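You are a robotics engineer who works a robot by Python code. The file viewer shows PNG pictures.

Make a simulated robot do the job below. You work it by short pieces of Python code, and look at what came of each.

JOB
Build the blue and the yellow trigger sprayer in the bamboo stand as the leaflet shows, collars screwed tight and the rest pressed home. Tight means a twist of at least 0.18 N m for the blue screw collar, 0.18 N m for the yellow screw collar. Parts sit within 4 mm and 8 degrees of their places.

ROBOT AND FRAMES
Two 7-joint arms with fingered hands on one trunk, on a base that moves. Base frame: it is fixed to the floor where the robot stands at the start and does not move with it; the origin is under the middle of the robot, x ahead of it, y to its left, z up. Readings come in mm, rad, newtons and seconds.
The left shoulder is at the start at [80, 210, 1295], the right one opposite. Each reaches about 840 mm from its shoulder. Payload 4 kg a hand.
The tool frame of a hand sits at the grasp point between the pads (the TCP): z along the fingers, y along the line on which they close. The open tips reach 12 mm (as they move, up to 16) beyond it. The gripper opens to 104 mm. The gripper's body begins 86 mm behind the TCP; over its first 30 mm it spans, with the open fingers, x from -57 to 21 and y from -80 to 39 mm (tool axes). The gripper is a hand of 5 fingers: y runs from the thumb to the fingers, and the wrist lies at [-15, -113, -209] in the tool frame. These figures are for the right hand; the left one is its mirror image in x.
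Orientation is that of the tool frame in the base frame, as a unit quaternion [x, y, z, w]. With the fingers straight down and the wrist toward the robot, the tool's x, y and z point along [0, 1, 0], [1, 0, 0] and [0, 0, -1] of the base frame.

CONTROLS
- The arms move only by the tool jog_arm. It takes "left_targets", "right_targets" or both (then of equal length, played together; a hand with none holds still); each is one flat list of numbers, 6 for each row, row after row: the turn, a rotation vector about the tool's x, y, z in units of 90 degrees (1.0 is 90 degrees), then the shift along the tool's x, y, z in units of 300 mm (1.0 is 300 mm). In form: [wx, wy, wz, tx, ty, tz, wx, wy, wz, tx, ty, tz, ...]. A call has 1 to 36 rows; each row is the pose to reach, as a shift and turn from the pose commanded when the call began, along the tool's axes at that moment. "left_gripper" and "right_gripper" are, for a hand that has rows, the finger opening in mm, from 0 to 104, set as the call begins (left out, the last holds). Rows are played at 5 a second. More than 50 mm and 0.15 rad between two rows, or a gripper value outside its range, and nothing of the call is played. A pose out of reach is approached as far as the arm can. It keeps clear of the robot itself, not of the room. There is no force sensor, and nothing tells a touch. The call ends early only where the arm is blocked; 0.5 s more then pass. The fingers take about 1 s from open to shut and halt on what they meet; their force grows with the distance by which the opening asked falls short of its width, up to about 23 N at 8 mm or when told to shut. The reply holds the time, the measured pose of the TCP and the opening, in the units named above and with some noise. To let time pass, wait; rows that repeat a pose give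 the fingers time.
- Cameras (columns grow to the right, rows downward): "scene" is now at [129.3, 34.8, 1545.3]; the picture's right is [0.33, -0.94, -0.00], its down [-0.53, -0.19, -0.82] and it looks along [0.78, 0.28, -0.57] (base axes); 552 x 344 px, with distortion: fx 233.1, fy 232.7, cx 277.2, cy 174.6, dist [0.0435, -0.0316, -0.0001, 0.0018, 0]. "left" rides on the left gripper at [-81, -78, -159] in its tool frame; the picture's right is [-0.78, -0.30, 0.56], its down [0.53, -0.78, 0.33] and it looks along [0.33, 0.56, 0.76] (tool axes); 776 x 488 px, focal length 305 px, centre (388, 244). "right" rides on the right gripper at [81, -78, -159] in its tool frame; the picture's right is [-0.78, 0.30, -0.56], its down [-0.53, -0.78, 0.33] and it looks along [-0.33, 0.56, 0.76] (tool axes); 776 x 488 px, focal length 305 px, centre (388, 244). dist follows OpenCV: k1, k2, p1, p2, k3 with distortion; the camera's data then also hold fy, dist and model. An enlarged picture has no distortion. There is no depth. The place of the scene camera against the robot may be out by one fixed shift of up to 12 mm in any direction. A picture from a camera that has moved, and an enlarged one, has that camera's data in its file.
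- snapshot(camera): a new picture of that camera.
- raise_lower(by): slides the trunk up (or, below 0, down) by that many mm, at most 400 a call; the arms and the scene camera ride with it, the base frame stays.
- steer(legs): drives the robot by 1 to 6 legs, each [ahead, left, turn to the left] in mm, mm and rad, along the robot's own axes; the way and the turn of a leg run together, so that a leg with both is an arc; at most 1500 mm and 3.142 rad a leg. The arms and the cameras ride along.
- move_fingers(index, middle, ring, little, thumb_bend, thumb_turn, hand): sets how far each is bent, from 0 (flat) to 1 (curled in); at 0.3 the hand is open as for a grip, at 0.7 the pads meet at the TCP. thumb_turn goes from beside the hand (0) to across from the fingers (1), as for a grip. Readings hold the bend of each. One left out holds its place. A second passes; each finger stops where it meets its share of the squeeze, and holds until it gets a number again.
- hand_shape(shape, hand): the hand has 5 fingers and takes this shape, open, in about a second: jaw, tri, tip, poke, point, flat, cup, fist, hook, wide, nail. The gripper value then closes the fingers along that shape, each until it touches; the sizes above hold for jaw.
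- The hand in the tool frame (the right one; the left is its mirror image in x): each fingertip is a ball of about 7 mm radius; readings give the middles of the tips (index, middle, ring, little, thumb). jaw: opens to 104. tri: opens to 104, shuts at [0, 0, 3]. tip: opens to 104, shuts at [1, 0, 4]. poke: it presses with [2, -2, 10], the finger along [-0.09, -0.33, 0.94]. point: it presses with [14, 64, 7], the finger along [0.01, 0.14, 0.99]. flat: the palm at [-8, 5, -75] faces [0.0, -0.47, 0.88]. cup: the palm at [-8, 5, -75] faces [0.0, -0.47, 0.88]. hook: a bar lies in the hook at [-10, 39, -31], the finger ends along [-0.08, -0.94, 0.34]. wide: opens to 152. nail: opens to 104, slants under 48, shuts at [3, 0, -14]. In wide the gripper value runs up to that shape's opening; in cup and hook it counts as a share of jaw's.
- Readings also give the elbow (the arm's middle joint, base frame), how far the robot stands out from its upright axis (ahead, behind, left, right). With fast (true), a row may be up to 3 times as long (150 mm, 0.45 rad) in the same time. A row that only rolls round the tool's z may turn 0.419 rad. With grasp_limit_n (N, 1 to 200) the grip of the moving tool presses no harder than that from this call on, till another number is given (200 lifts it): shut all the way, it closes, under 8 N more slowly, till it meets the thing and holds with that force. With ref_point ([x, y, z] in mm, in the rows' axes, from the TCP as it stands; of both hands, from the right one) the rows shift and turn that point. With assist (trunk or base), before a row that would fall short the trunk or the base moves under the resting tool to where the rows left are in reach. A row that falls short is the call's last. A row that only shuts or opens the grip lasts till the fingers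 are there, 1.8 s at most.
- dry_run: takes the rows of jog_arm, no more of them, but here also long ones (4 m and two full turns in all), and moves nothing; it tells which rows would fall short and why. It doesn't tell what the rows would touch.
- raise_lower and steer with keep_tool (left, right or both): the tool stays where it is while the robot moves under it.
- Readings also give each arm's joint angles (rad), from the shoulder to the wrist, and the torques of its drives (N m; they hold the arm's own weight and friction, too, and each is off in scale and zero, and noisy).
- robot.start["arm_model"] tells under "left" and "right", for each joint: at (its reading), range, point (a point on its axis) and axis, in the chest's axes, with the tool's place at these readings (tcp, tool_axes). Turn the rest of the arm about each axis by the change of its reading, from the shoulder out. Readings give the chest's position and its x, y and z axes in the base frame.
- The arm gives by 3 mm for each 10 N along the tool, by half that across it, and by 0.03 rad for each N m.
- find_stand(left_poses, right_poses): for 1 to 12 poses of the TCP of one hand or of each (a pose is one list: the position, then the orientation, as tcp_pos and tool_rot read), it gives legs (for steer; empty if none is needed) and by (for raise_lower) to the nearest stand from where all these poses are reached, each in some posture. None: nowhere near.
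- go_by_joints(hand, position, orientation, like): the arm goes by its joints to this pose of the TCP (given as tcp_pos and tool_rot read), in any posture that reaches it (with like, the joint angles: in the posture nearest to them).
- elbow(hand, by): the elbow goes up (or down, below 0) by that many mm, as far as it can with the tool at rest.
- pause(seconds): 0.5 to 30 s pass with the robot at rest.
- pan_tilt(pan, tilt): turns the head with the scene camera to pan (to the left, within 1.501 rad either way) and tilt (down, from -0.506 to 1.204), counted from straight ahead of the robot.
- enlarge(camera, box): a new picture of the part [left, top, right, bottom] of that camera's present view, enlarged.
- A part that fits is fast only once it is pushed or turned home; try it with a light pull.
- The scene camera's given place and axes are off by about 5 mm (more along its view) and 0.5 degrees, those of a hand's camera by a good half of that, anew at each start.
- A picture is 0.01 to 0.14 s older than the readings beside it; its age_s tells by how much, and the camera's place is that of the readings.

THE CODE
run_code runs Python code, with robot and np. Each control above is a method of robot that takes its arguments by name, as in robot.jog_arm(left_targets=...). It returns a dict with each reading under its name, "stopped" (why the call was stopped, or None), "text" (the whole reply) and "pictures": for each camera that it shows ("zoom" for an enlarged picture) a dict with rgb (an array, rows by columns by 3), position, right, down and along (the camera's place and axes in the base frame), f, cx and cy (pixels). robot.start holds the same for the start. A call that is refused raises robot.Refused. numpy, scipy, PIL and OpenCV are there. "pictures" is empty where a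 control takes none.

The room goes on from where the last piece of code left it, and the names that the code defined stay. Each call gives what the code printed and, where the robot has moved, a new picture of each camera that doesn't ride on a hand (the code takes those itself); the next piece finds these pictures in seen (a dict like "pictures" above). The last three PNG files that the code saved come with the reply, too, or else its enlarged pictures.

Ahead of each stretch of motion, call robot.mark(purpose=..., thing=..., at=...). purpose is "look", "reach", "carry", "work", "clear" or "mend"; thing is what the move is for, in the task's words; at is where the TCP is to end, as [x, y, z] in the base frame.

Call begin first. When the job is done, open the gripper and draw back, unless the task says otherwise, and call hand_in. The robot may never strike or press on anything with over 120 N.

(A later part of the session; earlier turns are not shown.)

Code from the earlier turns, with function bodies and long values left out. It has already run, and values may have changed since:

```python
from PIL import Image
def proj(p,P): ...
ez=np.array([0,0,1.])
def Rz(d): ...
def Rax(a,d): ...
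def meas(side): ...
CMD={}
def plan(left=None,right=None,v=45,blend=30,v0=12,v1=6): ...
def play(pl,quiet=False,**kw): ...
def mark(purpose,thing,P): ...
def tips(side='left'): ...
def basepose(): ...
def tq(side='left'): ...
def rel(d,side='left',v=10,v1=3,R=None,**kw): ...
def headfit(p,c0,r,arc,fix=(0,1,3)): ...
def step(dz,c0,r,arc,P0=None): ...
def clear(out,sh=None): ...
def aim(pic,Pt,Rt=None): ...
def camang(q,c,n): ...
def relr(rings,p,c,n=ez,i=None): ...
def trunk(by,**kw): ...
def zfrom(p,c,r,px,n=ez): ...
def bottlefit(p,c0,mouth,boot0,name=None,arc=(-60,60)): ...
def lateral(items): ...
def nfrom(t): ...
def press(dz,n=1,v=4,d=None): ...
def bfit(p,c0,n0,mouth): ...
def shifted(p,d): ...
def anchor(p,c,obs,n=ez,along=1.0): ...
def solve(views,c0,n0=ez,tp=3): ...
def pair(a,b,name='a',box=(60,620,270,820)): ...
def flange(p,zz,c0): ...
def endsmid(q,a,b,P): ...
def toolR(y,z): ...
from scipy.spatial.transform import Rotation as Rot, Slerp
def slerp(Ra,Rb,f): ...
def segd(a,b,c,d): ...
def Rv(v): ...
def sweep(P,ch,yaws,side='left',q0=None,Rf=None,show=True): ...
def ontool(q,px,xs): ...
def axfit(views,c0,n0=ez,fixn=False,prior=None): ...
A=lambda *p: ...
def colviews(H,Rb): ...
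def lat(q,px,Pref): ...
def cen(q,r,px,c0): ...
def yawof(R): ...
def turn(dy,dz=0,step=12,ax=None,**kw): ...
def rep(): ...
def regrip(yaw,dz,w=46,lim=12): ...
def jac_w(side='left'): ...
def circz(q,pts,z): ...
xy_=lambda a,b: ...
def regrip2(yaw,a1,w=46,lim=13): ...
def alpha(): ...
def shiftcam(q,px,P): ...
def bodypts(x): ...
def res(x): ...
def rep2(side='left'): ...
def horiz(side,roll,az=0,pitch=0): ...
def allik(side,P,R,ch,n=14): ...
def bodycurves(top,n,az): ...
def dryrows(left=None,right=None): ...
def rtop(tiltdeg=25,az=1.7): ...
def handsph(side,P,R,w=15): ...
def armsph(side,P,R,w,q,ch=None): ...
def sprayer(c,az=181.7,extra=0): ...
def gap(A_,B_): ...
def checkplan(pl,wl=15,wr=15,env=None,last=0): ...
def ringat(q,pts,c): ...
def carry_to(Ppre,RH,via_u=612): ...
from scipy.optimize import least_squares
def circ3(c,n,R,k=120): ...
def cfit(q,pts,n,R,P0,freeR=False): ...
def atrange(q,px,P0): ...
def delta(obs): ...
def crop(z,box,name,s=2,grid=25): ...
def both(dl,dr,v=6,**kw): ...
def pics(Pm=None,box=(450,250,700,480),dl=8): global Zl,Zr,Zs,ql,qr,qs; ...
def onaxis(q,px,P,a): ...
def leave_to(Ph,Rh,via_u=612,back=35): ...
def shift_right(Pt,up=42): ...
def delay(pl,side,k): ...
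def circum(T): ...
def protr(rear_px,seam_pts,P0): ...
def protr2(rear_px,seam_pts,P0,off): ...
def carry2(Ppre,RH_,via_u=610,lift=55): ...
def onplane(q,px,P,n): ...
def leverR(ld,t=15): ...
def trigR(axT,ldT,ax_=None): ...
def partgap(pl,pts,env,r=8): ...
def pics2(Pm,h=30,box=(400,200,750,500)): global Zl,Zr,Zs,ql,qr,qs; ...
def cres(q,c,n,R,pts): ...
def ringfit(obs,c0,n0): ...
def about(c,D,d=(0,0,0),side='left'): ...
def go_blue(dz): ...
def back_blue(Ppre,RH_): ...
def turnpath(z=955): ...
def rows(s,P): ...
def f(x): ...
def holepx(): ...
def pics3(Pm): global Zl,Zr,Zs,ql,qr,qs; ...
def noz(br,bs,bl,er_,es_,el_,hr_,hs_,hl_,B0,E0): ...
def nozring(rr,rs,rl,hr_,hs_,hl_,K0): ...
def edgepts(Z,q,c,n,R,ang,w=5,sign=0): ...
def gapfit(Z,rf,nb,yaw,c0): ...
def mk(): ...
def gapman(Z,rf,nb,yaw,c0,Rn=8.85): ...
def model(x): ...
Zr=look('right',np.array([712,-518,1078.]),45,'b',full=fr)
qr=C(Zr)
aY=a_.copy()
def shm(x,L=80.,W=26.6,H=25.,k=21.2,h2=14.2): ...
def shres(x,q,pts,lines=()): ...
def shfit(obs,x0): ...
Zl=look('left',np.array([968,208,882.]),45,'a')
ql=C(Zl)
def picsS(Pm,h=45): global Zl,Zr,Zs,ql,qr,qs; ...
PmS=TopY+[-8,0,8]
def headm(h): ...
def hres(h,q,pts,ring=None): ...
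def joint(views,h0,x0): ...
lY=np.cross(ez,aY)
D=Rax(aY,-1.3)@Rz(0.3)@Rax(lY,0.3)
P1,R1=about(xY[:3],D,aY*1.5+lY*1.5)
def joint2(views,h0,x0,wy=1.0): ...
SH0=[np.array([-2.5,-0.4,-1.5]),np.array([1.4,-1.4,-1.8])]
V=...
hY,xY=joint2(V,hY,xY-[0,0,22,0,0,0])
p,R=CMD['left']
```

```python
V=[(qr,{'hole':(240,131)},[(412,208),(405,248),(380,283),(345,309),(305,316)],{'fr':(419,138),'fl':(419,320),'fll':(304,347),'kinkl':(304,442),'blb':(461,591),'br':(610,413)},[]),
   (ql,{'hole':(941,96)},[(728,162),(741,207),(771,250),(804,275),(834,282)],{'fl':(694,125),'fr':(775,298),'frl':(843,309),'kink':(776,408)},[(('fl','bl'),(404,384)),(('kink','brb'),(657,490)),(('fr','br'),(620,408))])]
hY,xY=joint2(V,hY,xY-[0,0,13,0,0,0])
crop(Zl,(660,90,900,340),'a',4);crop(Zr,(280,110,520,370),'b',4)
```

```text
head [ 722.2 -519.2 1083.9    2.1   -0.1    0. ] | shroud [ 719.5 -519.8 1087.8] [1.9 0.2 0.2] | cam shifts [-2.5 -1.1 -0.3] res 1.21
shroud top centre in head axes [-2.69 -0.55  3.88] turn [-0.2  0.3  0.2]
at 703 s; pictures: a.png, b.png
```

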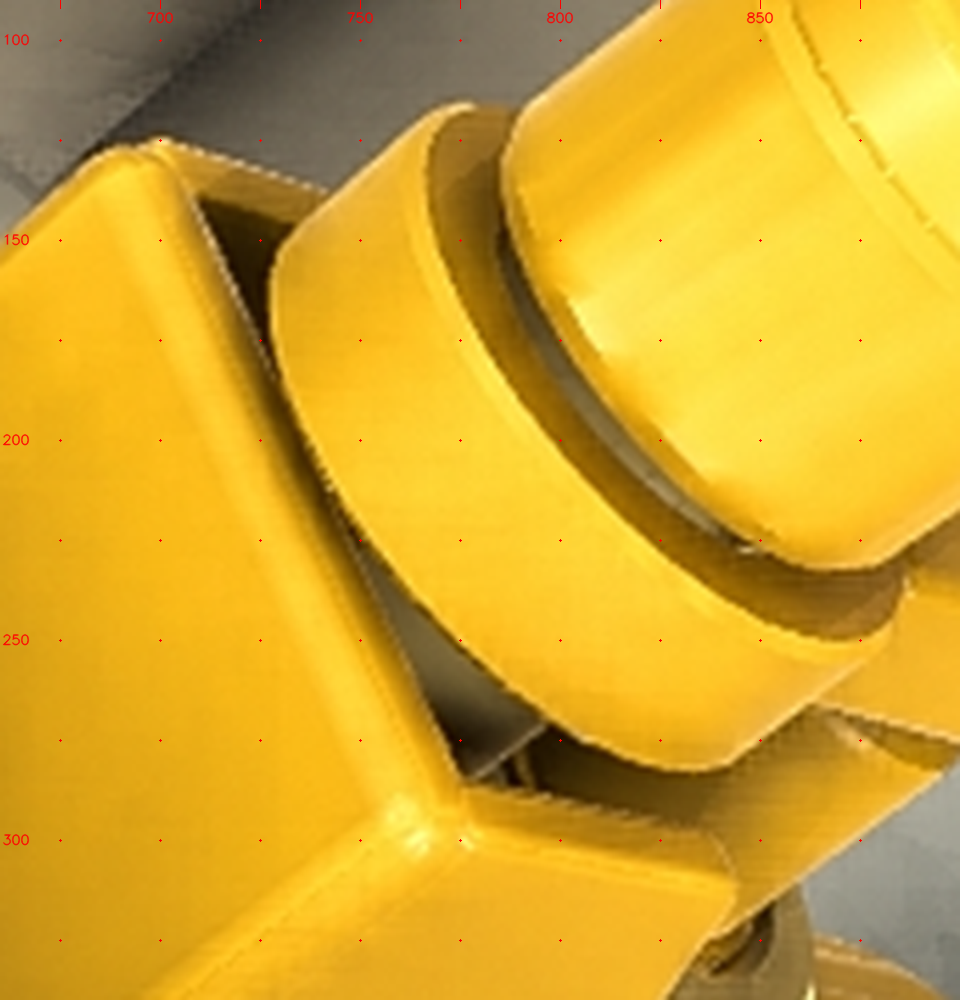

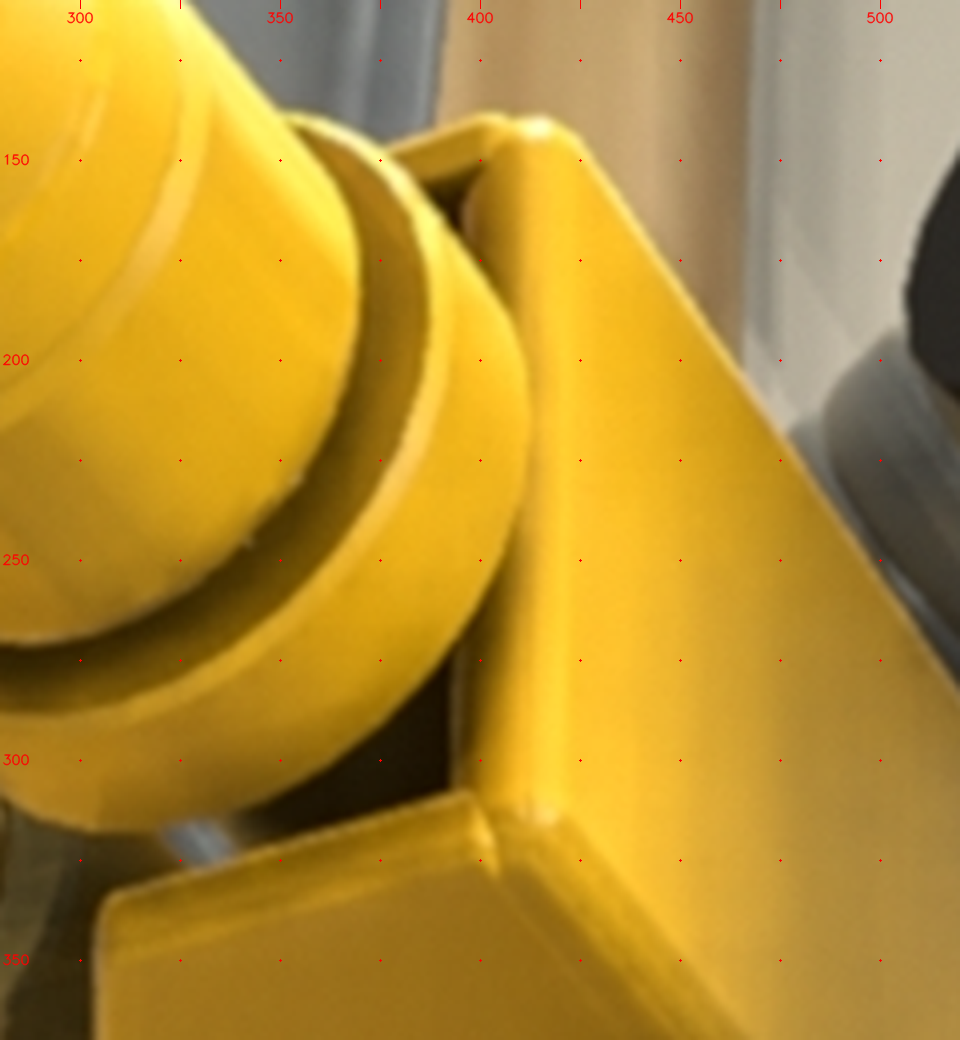

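```python
ZrS0=Zr;ZlS0=Zl
r=rel([0,0.4,-7],v=3,v1=2,quiet=True,left_gripper=0,grasp_limit_n=25)
rep2('left');print(tips('left').round(1)[[0,1,4]]);picsS(PmS)
```

```text
tcp [ 725.3 -518.2 1081.9] m-c [ 1.5 -2.6  6.8] F [ -0.6  -0.9 -12.5] open 21.4
[[ 719.3 -536.9 1076. ]
 [ 735.3 -535.6 1081.7]
 [ 725.4 -499.5 1077.8]]
at 704 s; pictures: scene, b.png, c.png, a.png
```

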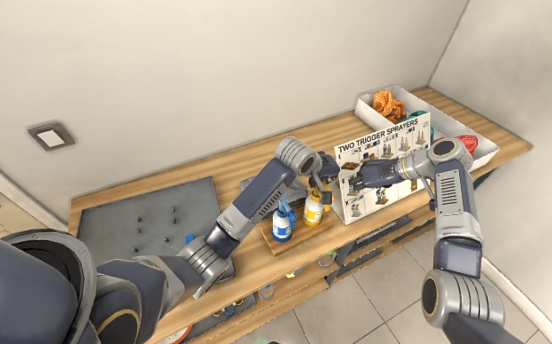

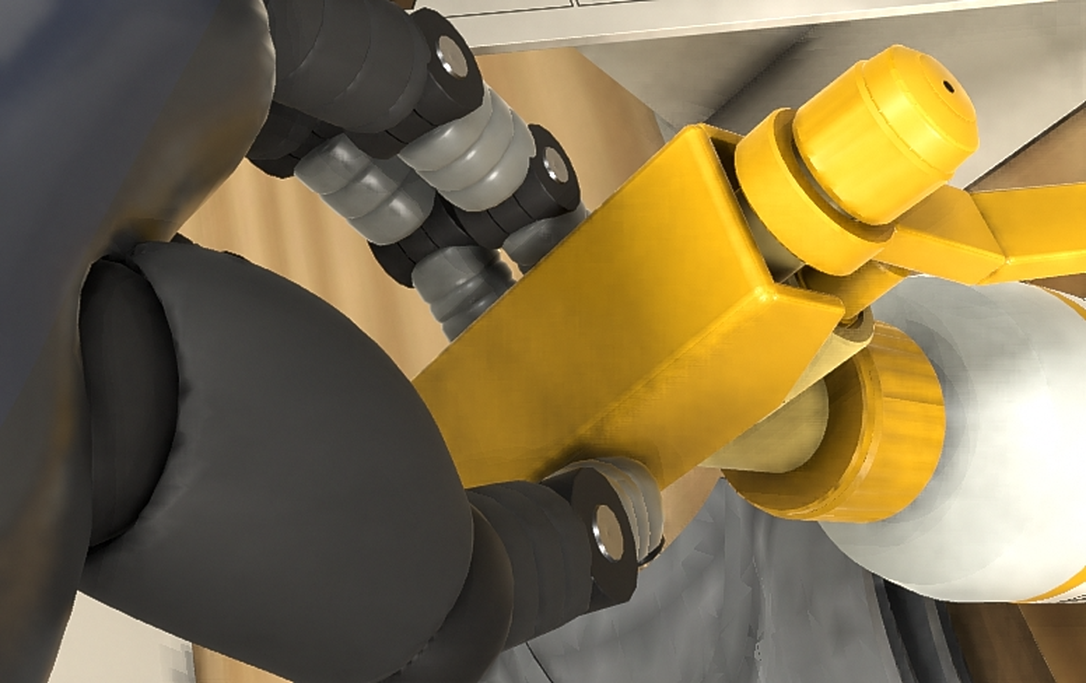

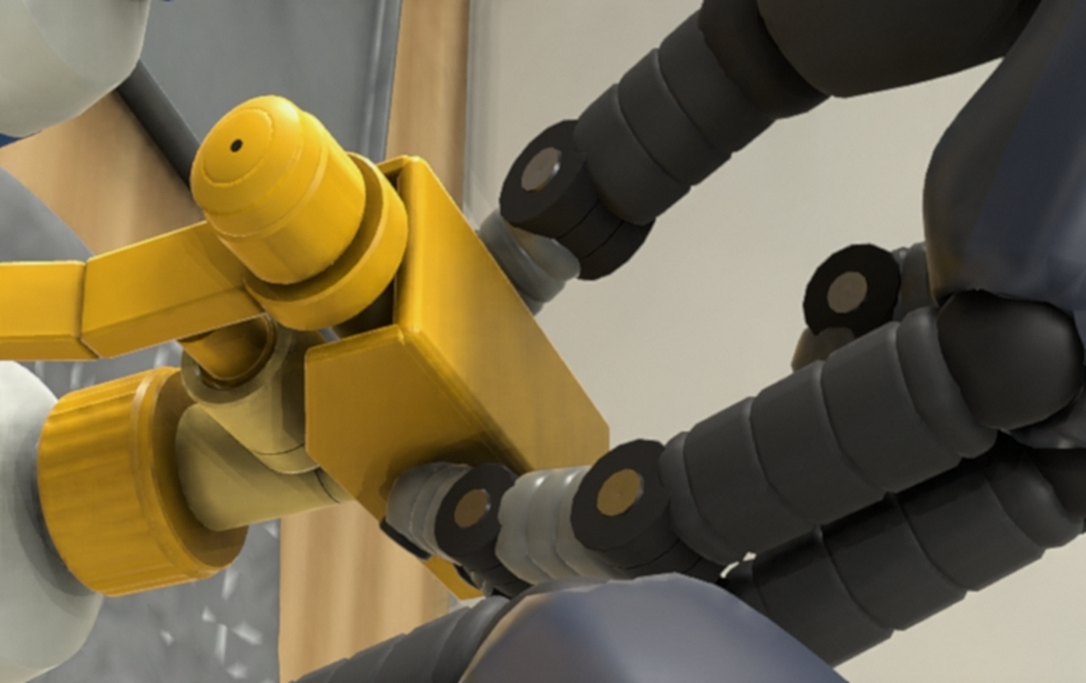

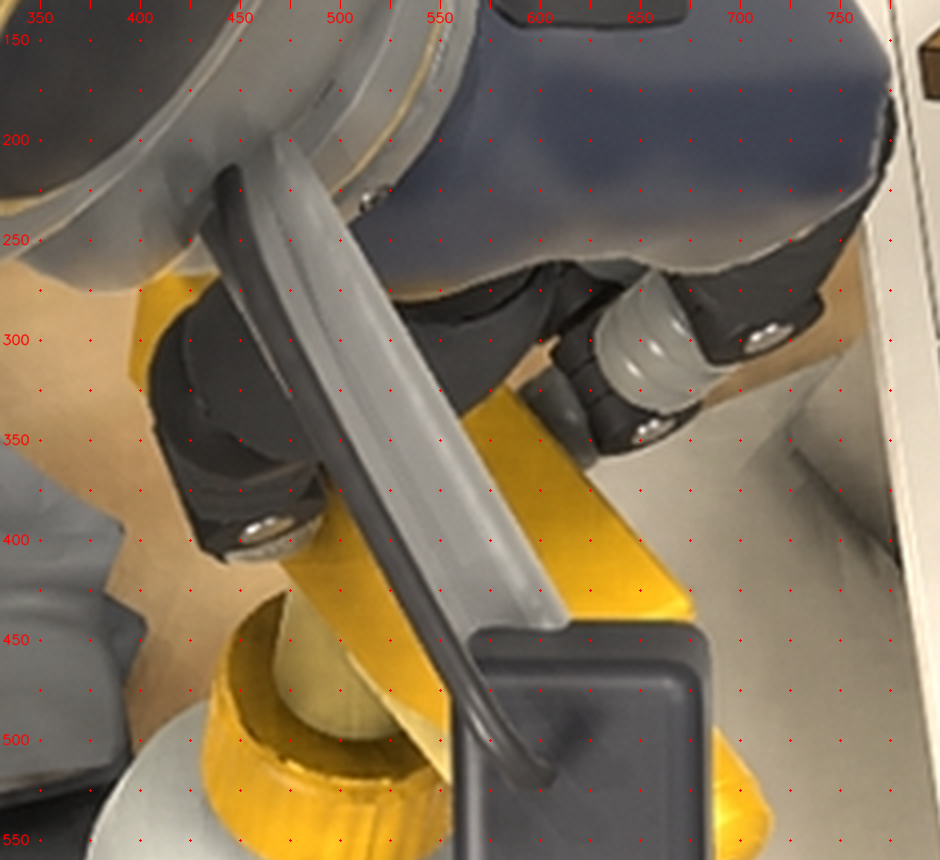

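```python
import inspect
print(hY, xY, SH0, PmS)
print(meas('left'), CMD['left'])
```

```text
[ 722.16 -519.18 1083.9     2.14   -0.05    0.  ] [ 719.49 -519.83 1087.78    0.      0.      0.03] [array([-2.5, -0.4, -1.5]), array([ 1.4, -1.4, -1.8])] [ 714.25 -518.73 1092.63]
(array([ 725.29, -518.23, 1081.9 ]), array([[ 0.96,  0.04,  0.26],
       [ 0.04, -1.  , -0.02],
       [ 0.26,  0.03, -0.96]])) (array([ 723.81, -515.64, 1075.08]), array([[ 0.97,  0.04,  0.25],
       [ 0.04, -1.  , -0.01],
       [ 0.25,  0.02, -0.97]]))
at 704 s; pictures: none, as the robot has not moved
```

```python
picsS(PmS); rep2()
```

```text
tcp [ 725.3 -518.2 1081.9] m-c [ 1.5 -2.6  6.8] F [ -0.6  -0.9 -12.5] open 21.4
at 704 s; pictures: b.png, c.png, a.png
```

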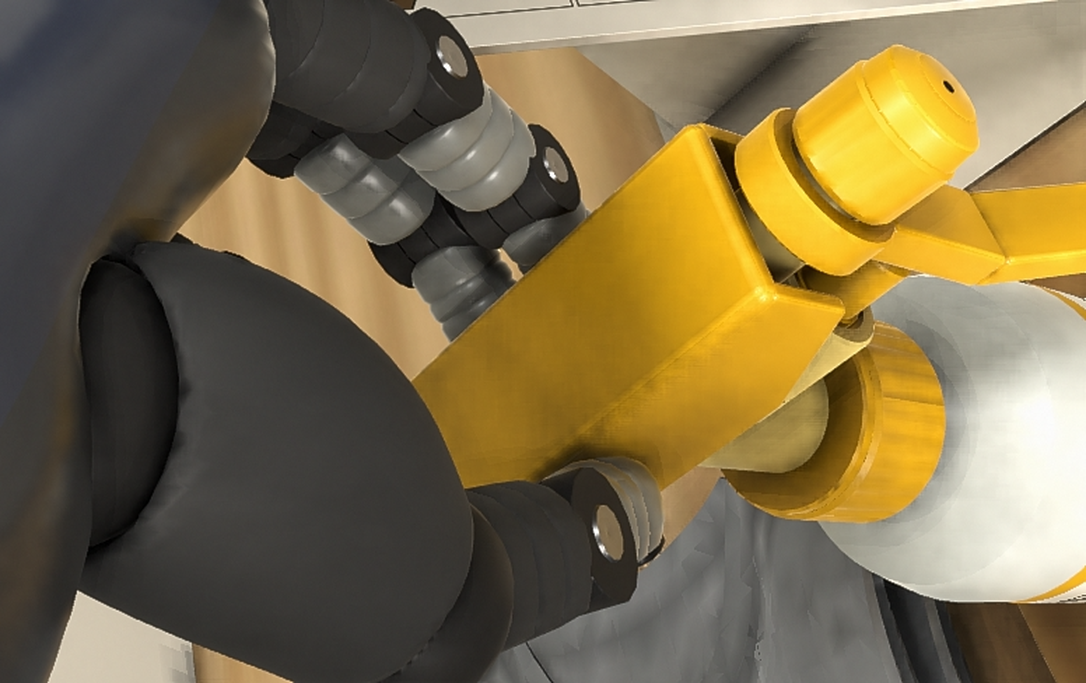

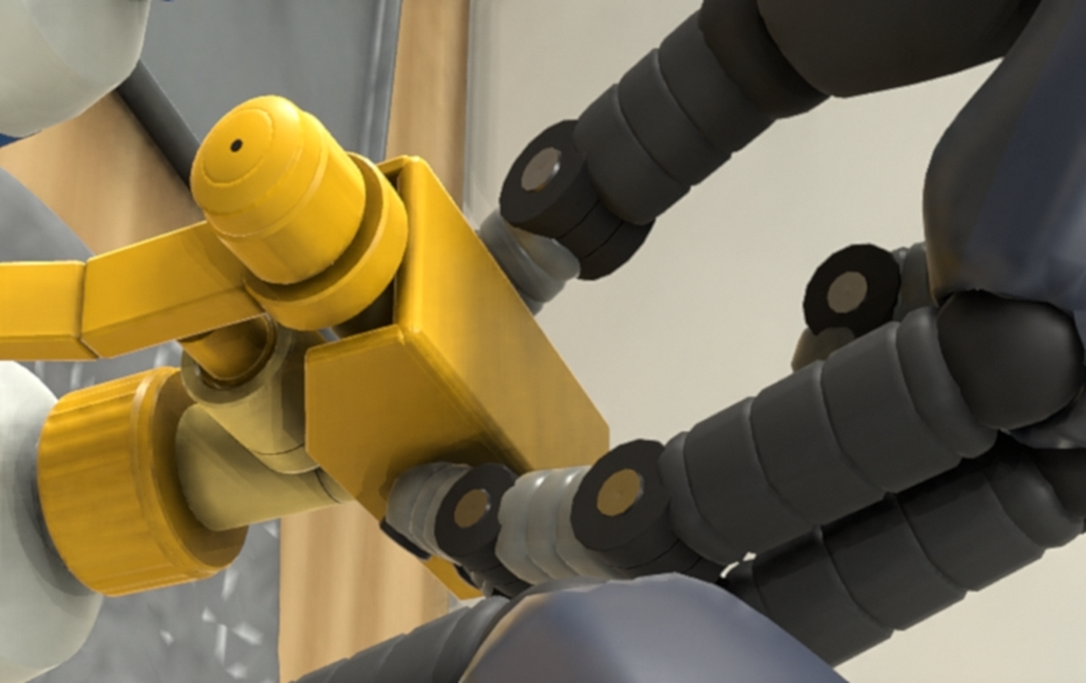

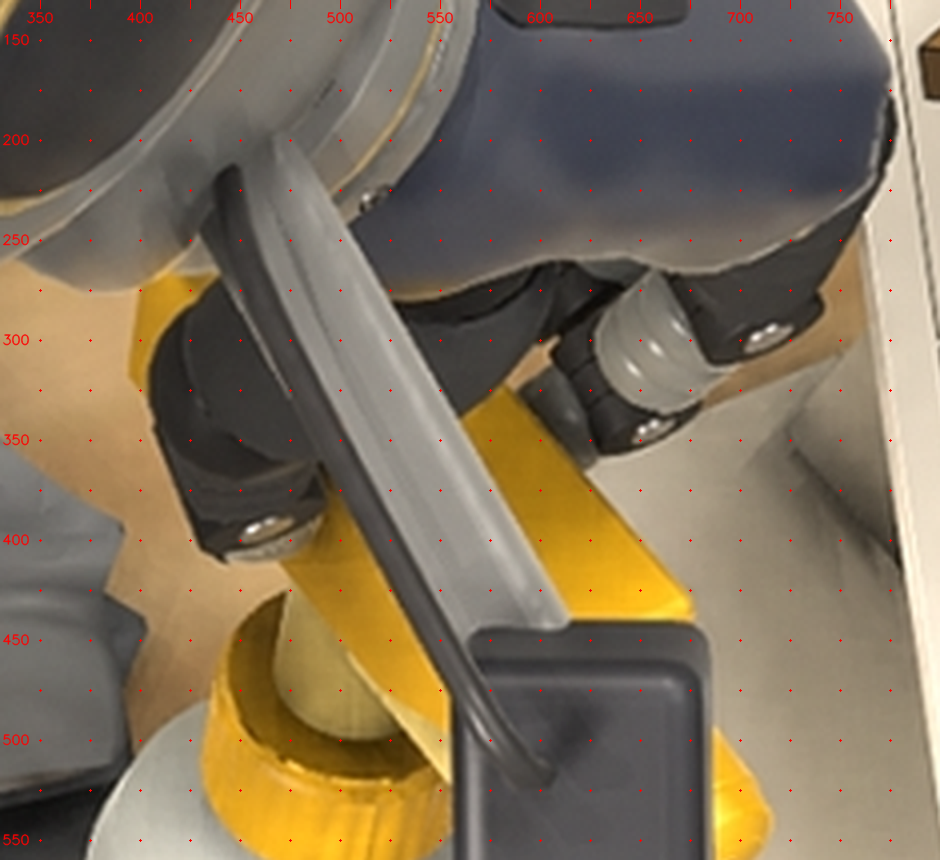

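```python
def overlay(Z,q,h,x,name,box,sc=2,sh=None):
    q=dict(q)
    if sh is not None: q['position']=q['position']+sh
    im=Z['rgb'].copy();import cv2
    x0,y0,x1,y1=box;im=cv2.resize(im[y0:y1,x0:x1],None,fx=sc,fy=sc,interpolation=cv2.INTER_CUBIC)
    M=shm(x);f=lambda P:tuple(int(round(v)) for v in (np.array(proj(q,P))-[x0,y0]+.5)*sc-.5)
    for a,b in (('bl','fl'),('fl','fr'),('fr','br'),('br','bl'),('br','brb'),('bl','blb'),('brb','kink'),('blb','kinkl'),('kink','frl'),('kinkl','fll'),('frl','fr'),('fll','fl')):
        cv2.line(im,f(M[a]),f(M[b]),(0,0,255),1,cv2.LINE_AA)
    H=headm(h)
    for k in ('hole','top'): cv2.circle(im,f(H[k]),3,(255,0,0),1)
    a=H['a'];z=H['z'];l=np.cross(z,a)
    for t in np.linspace(0,2*np.pi,60): cv2.circle(im,f(H['ring']+10.7*(np.cos(t)*z+np.sin(t)*l)),1,(255,0,0),-1)
    Image.fromarray(im).save(name+'.png')
overlay(Zr,qr,hY,xY,'a',(160,60,660,620),2)
overlay(Zl,ql,hY,xY,'b',(400,20,1000,520),2,SH0[0])
crop(Zr,(220,120,480,480),'c',3)
```

```text
at 704 s; pictures: a.png, b.png, c.png
```

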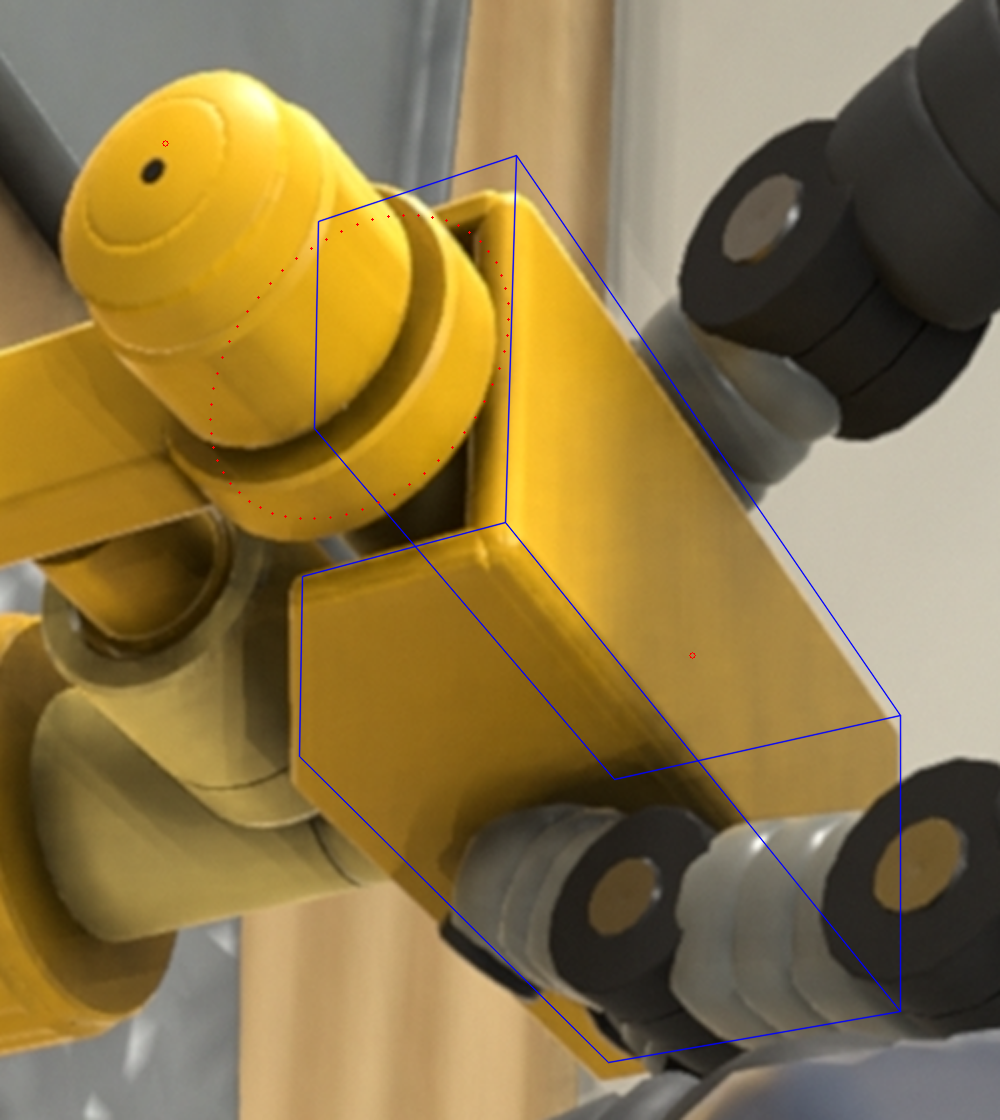

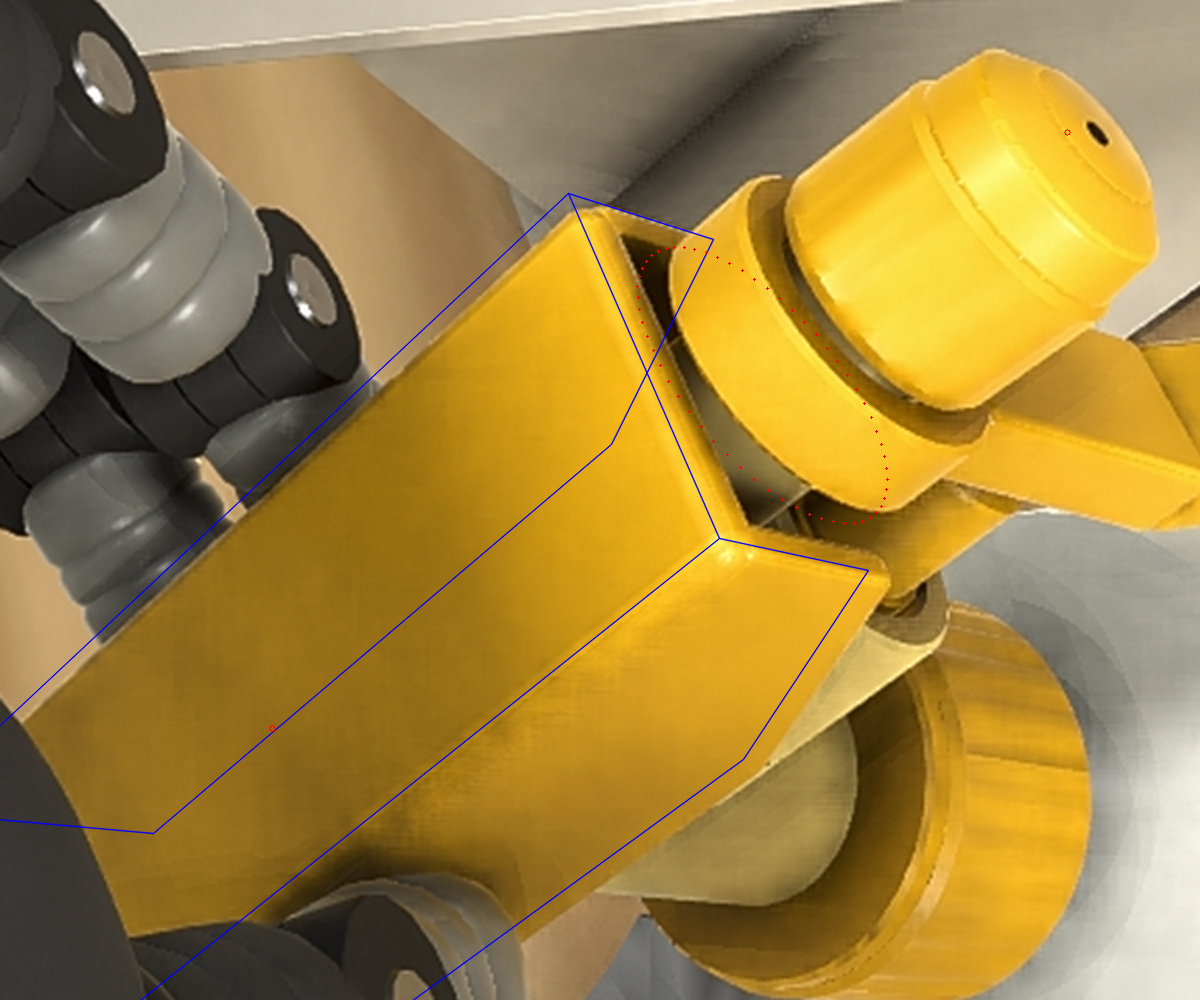

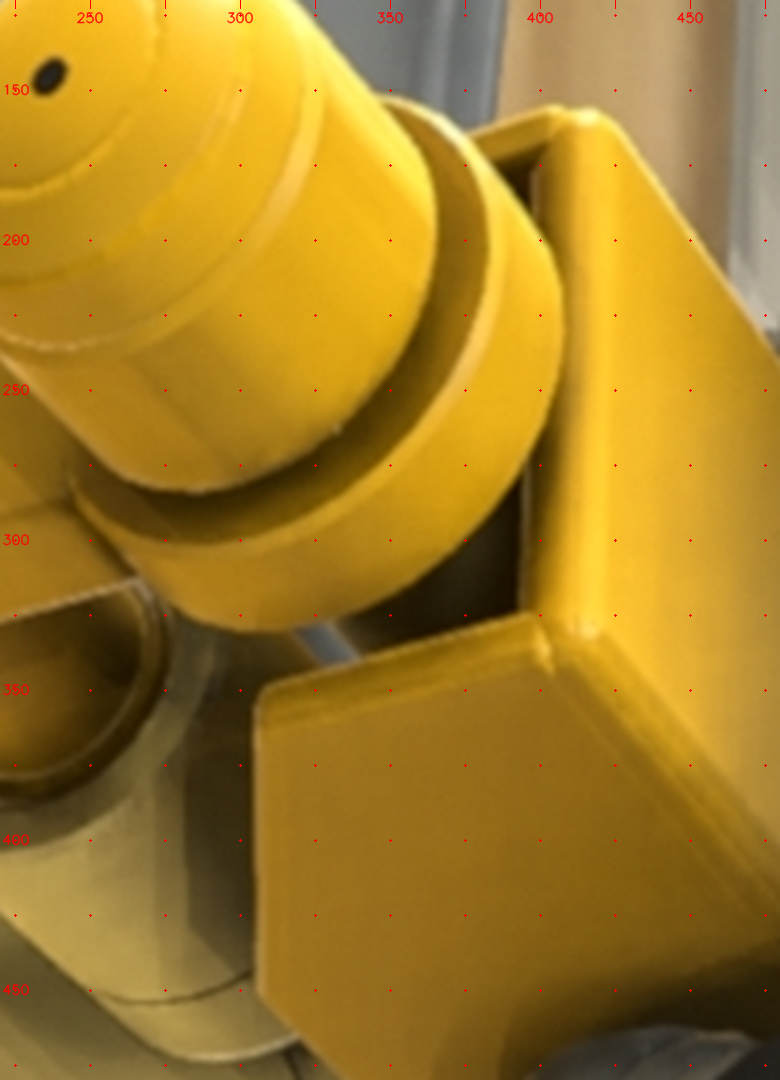

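```python
views=[(qr,{'hole':(236,145)},[(405,210),(408,228),(402,258),(385,285),(360,309),(335,324),(310,330)],{'fr':(417,152),'fl':(416,333),'fll':(305,360),'kinkl':(305,452),'blb':(459,600),'br':(610,425)},[]),
       (ql,{'hole':(949,87)},[(736,170),(745,200),(767.5,232.5),(800,259),(830,275)],{'fl':(693,122),'fr':(771,294),'frl':(843,306),'kink':(779,405)},[])]
h1,x1=joint2(views,hY,xY)
overlay(Zr,qr,h1,x1,'a',(160,60,660,620),2)
```

```text
head [ 722.  -520.7 1083.1    2.2   -0.1    0. ] | shroud [ 720.4 -521.  1087.2] [2.  0.4 0.3] | cam shifts [-1.8 -1.9 -0.1] res 0.77
shroud top centre in head axes [-1.68 -0.27  4.07] turn [-0.1  0.4  0.3]
at 704 s; pictures: a.png
```

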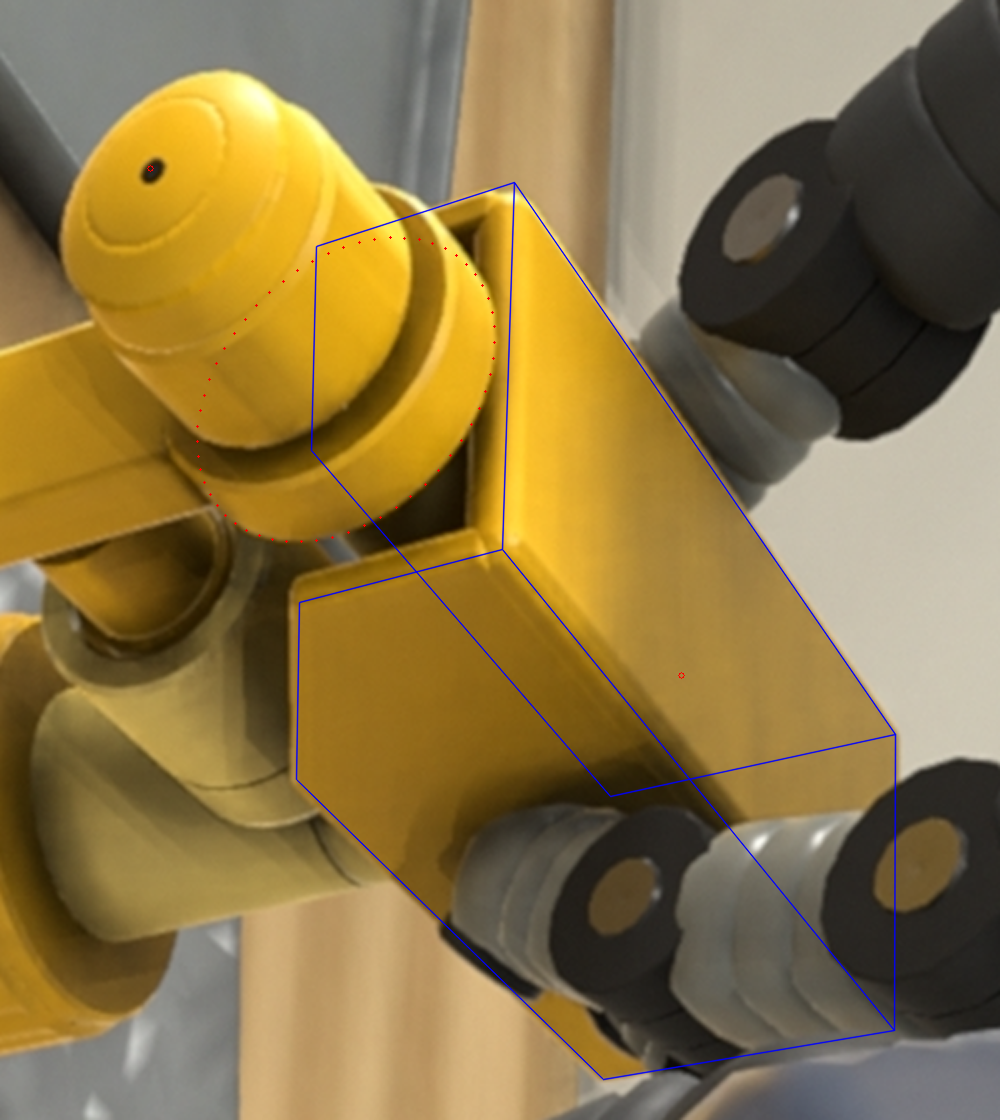

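```python
ZrS1,ZlS1=Zr,Zl
mark('work','yellow shroud',meas('left')[0])
rel([0,0.8,-5],v=1.5,v1=1,quiet=True);rep2()
picsS(PmS)
overlay(Zr,qr,h1,x1,'a',(160,60,660,620),2)
```

```text
tcp [ 725.9 -519.2 1080. ] m-c [ 2.1 -4.4  9.9] F [ -0.2  -0.9 -20.1] open 21.4
at 705 s; pictures: scene, b.png, c.png, a.png
```

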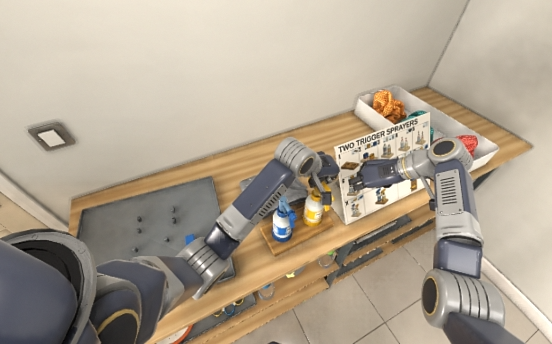

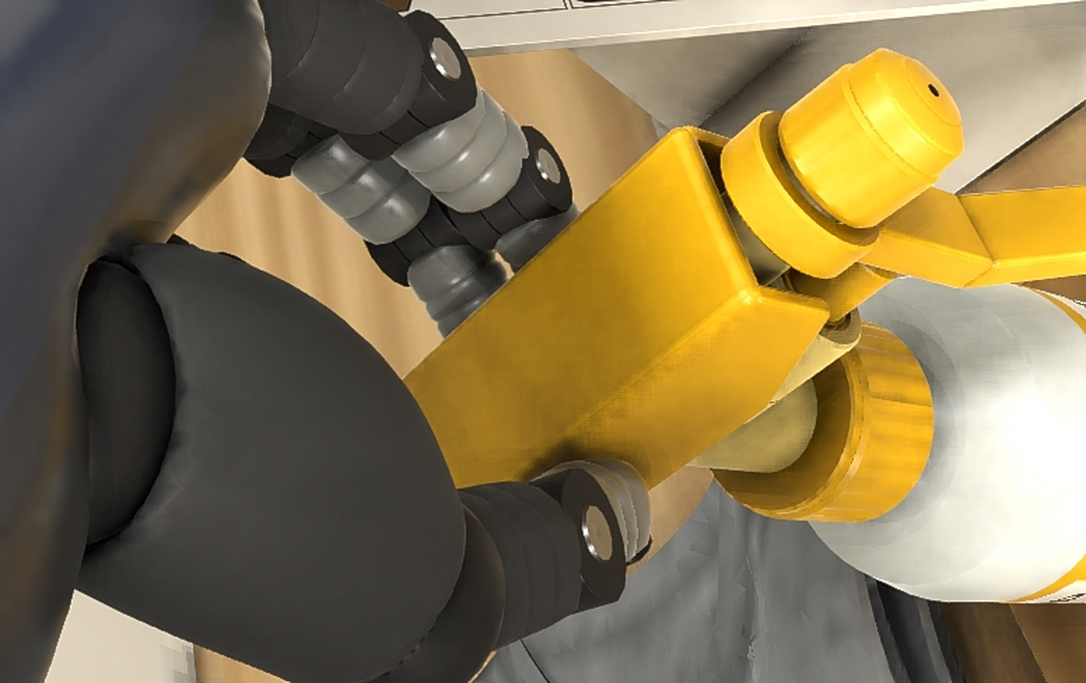

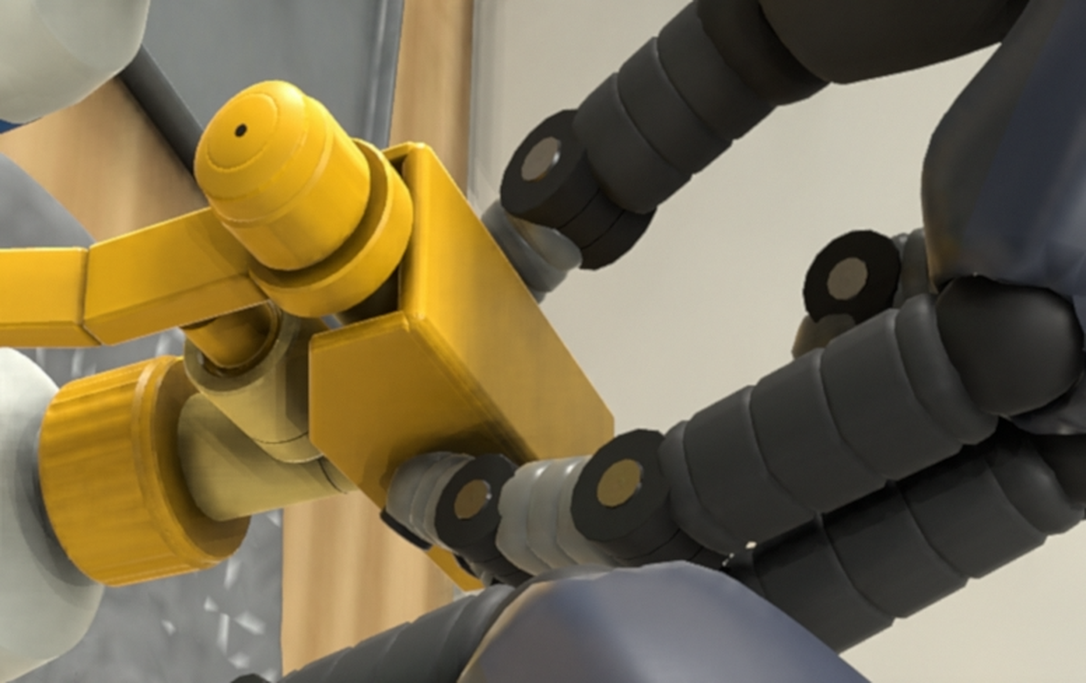

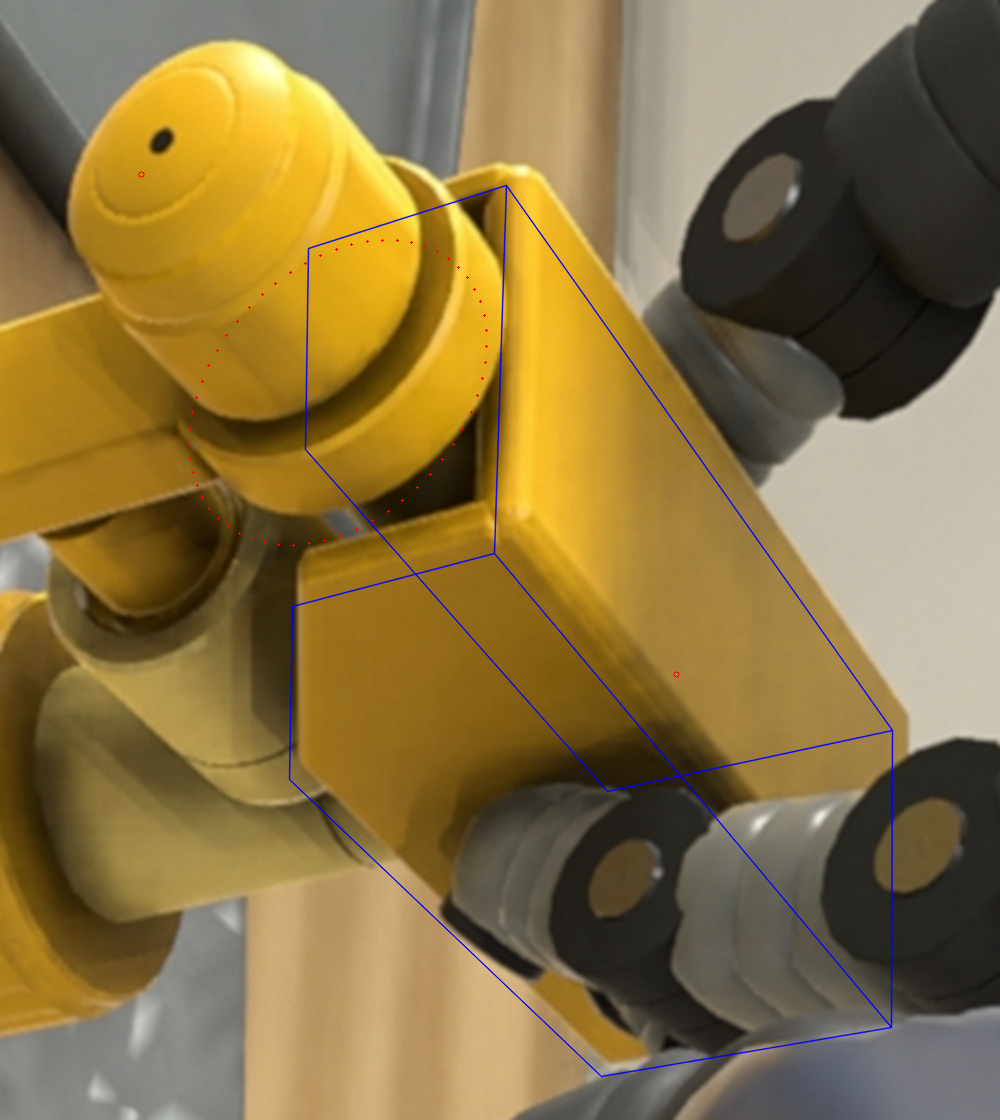

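```python
ZrS2,ZlS2,qrS2,qlS2=Zr,Zl,qr,ql
mark('work','yellow shroud',meas('left')[0]+[0,0,7])
rel([-0.5,-0.8,18.5],v=4,v1=1.5,quiet=True);rep2()
picsS(PmS)
overlay(Zr,qr,h1,x1,'a',(160,60,660,620),2)
```

```text
tcp [ 724.8 -519.3 1086.3] m-c [ 1.5 -3.6 -2.3] F [-0.2  0.2  0.8] open 21.0
at 706 s; pictures: scene, b.png, c.png, a.png
```

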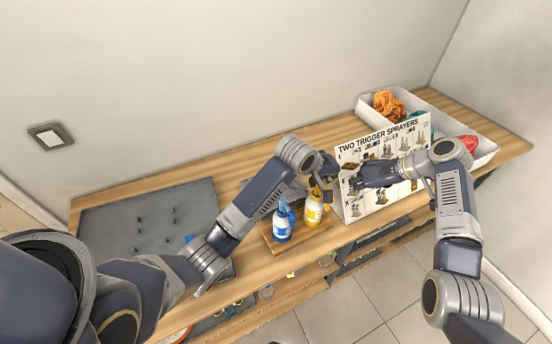

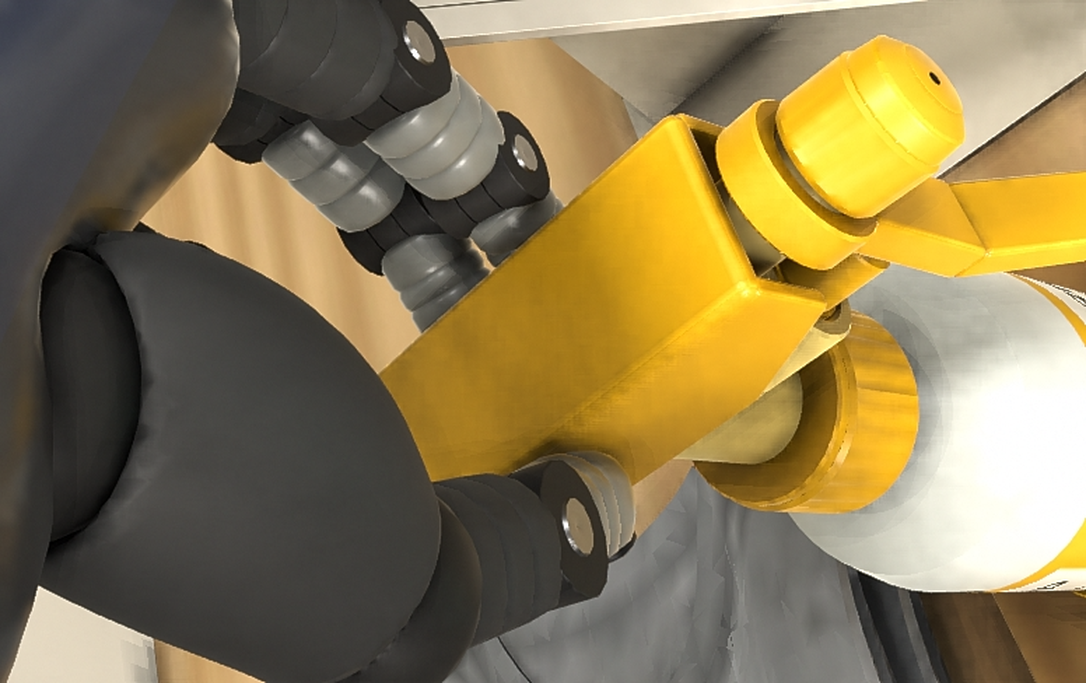

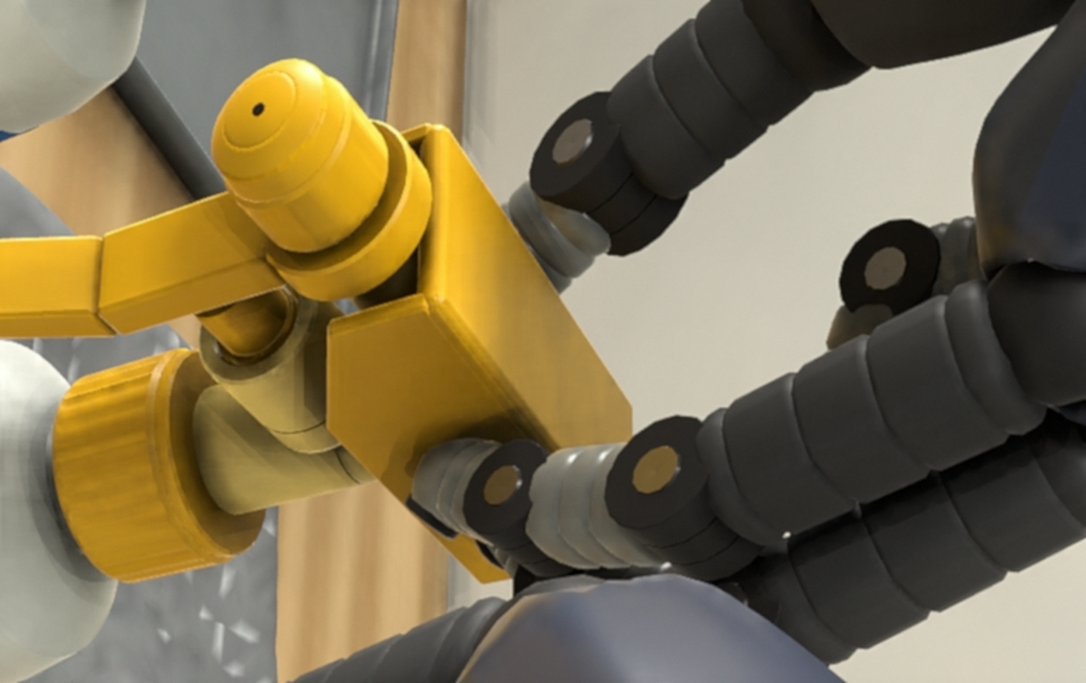

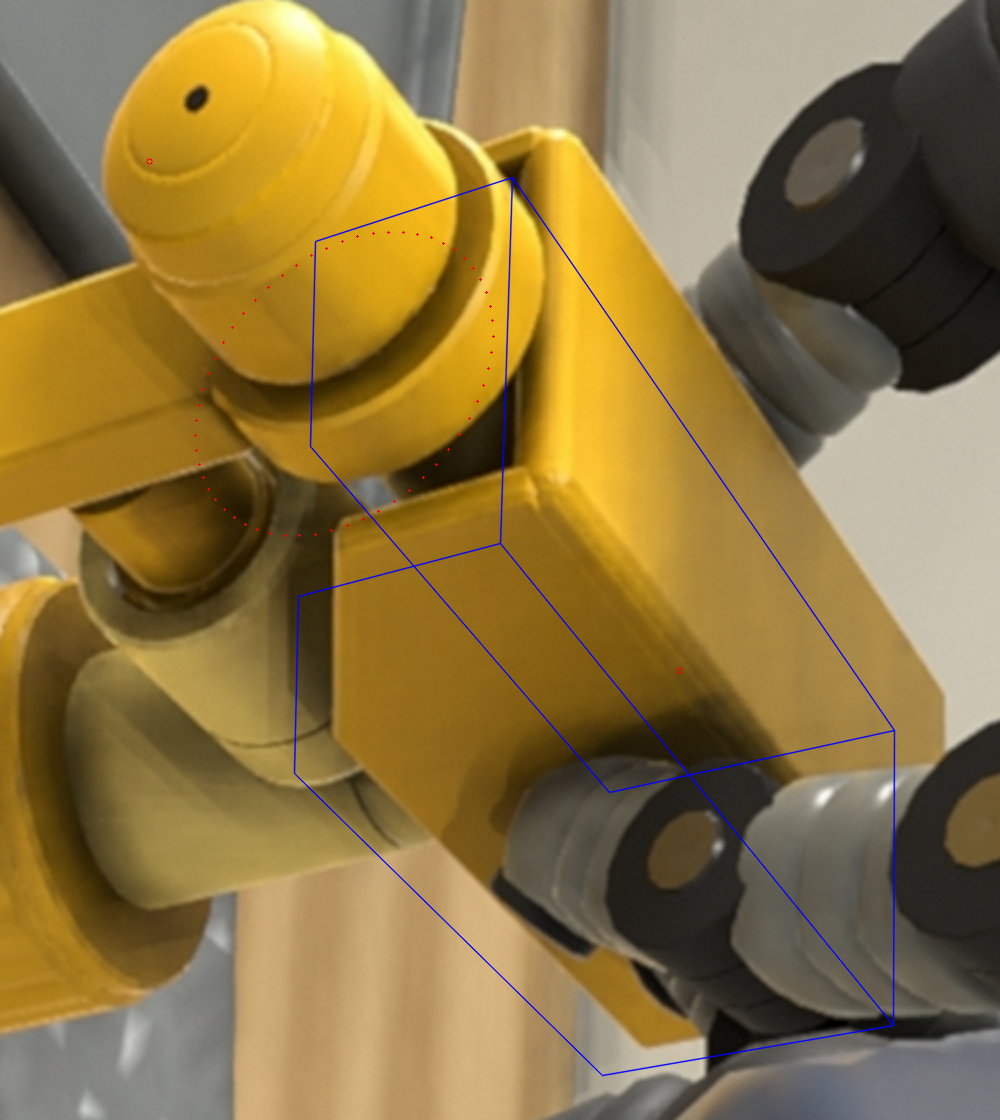

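```python
views=[(qr,{'hole':(258.5,109)},[(428,178),(431,195),(426,225),(410,251),(385,277),(355,296),(330,301)],{'fr':(441,119),'fl':(438,303),'fll':(328,329),'kinkl':(327,426),'blb':(480,584),'br':(632,406)},[]),
       (ql,{'hole':(935,77)},[(717,160),(727,192),(749,222),(785,252),(814,268)],{'fl':(678,111),'fr':(755,285),'frl':(826,300),'kink':(760,397)},[])]
h2,x2=joint2(views,h1,x1)
overlay(Zr,qr,h2,x2,'a',(160,40,660,620),2)
```

```text
head [ 720.1 -519.2 1087.1    2.2    0.1    0. ] | shroud [ 718.1 -519.9 1091.6] [1.6 0.1 0.5] | cam shifts [-2.8 -0.3 -0.6] res 0.54
shroud top centre in head axes [-1.97 -0.61  4.46] turn [-0.5  0.1  0.5]
at 706 s; pictures: a.png
```

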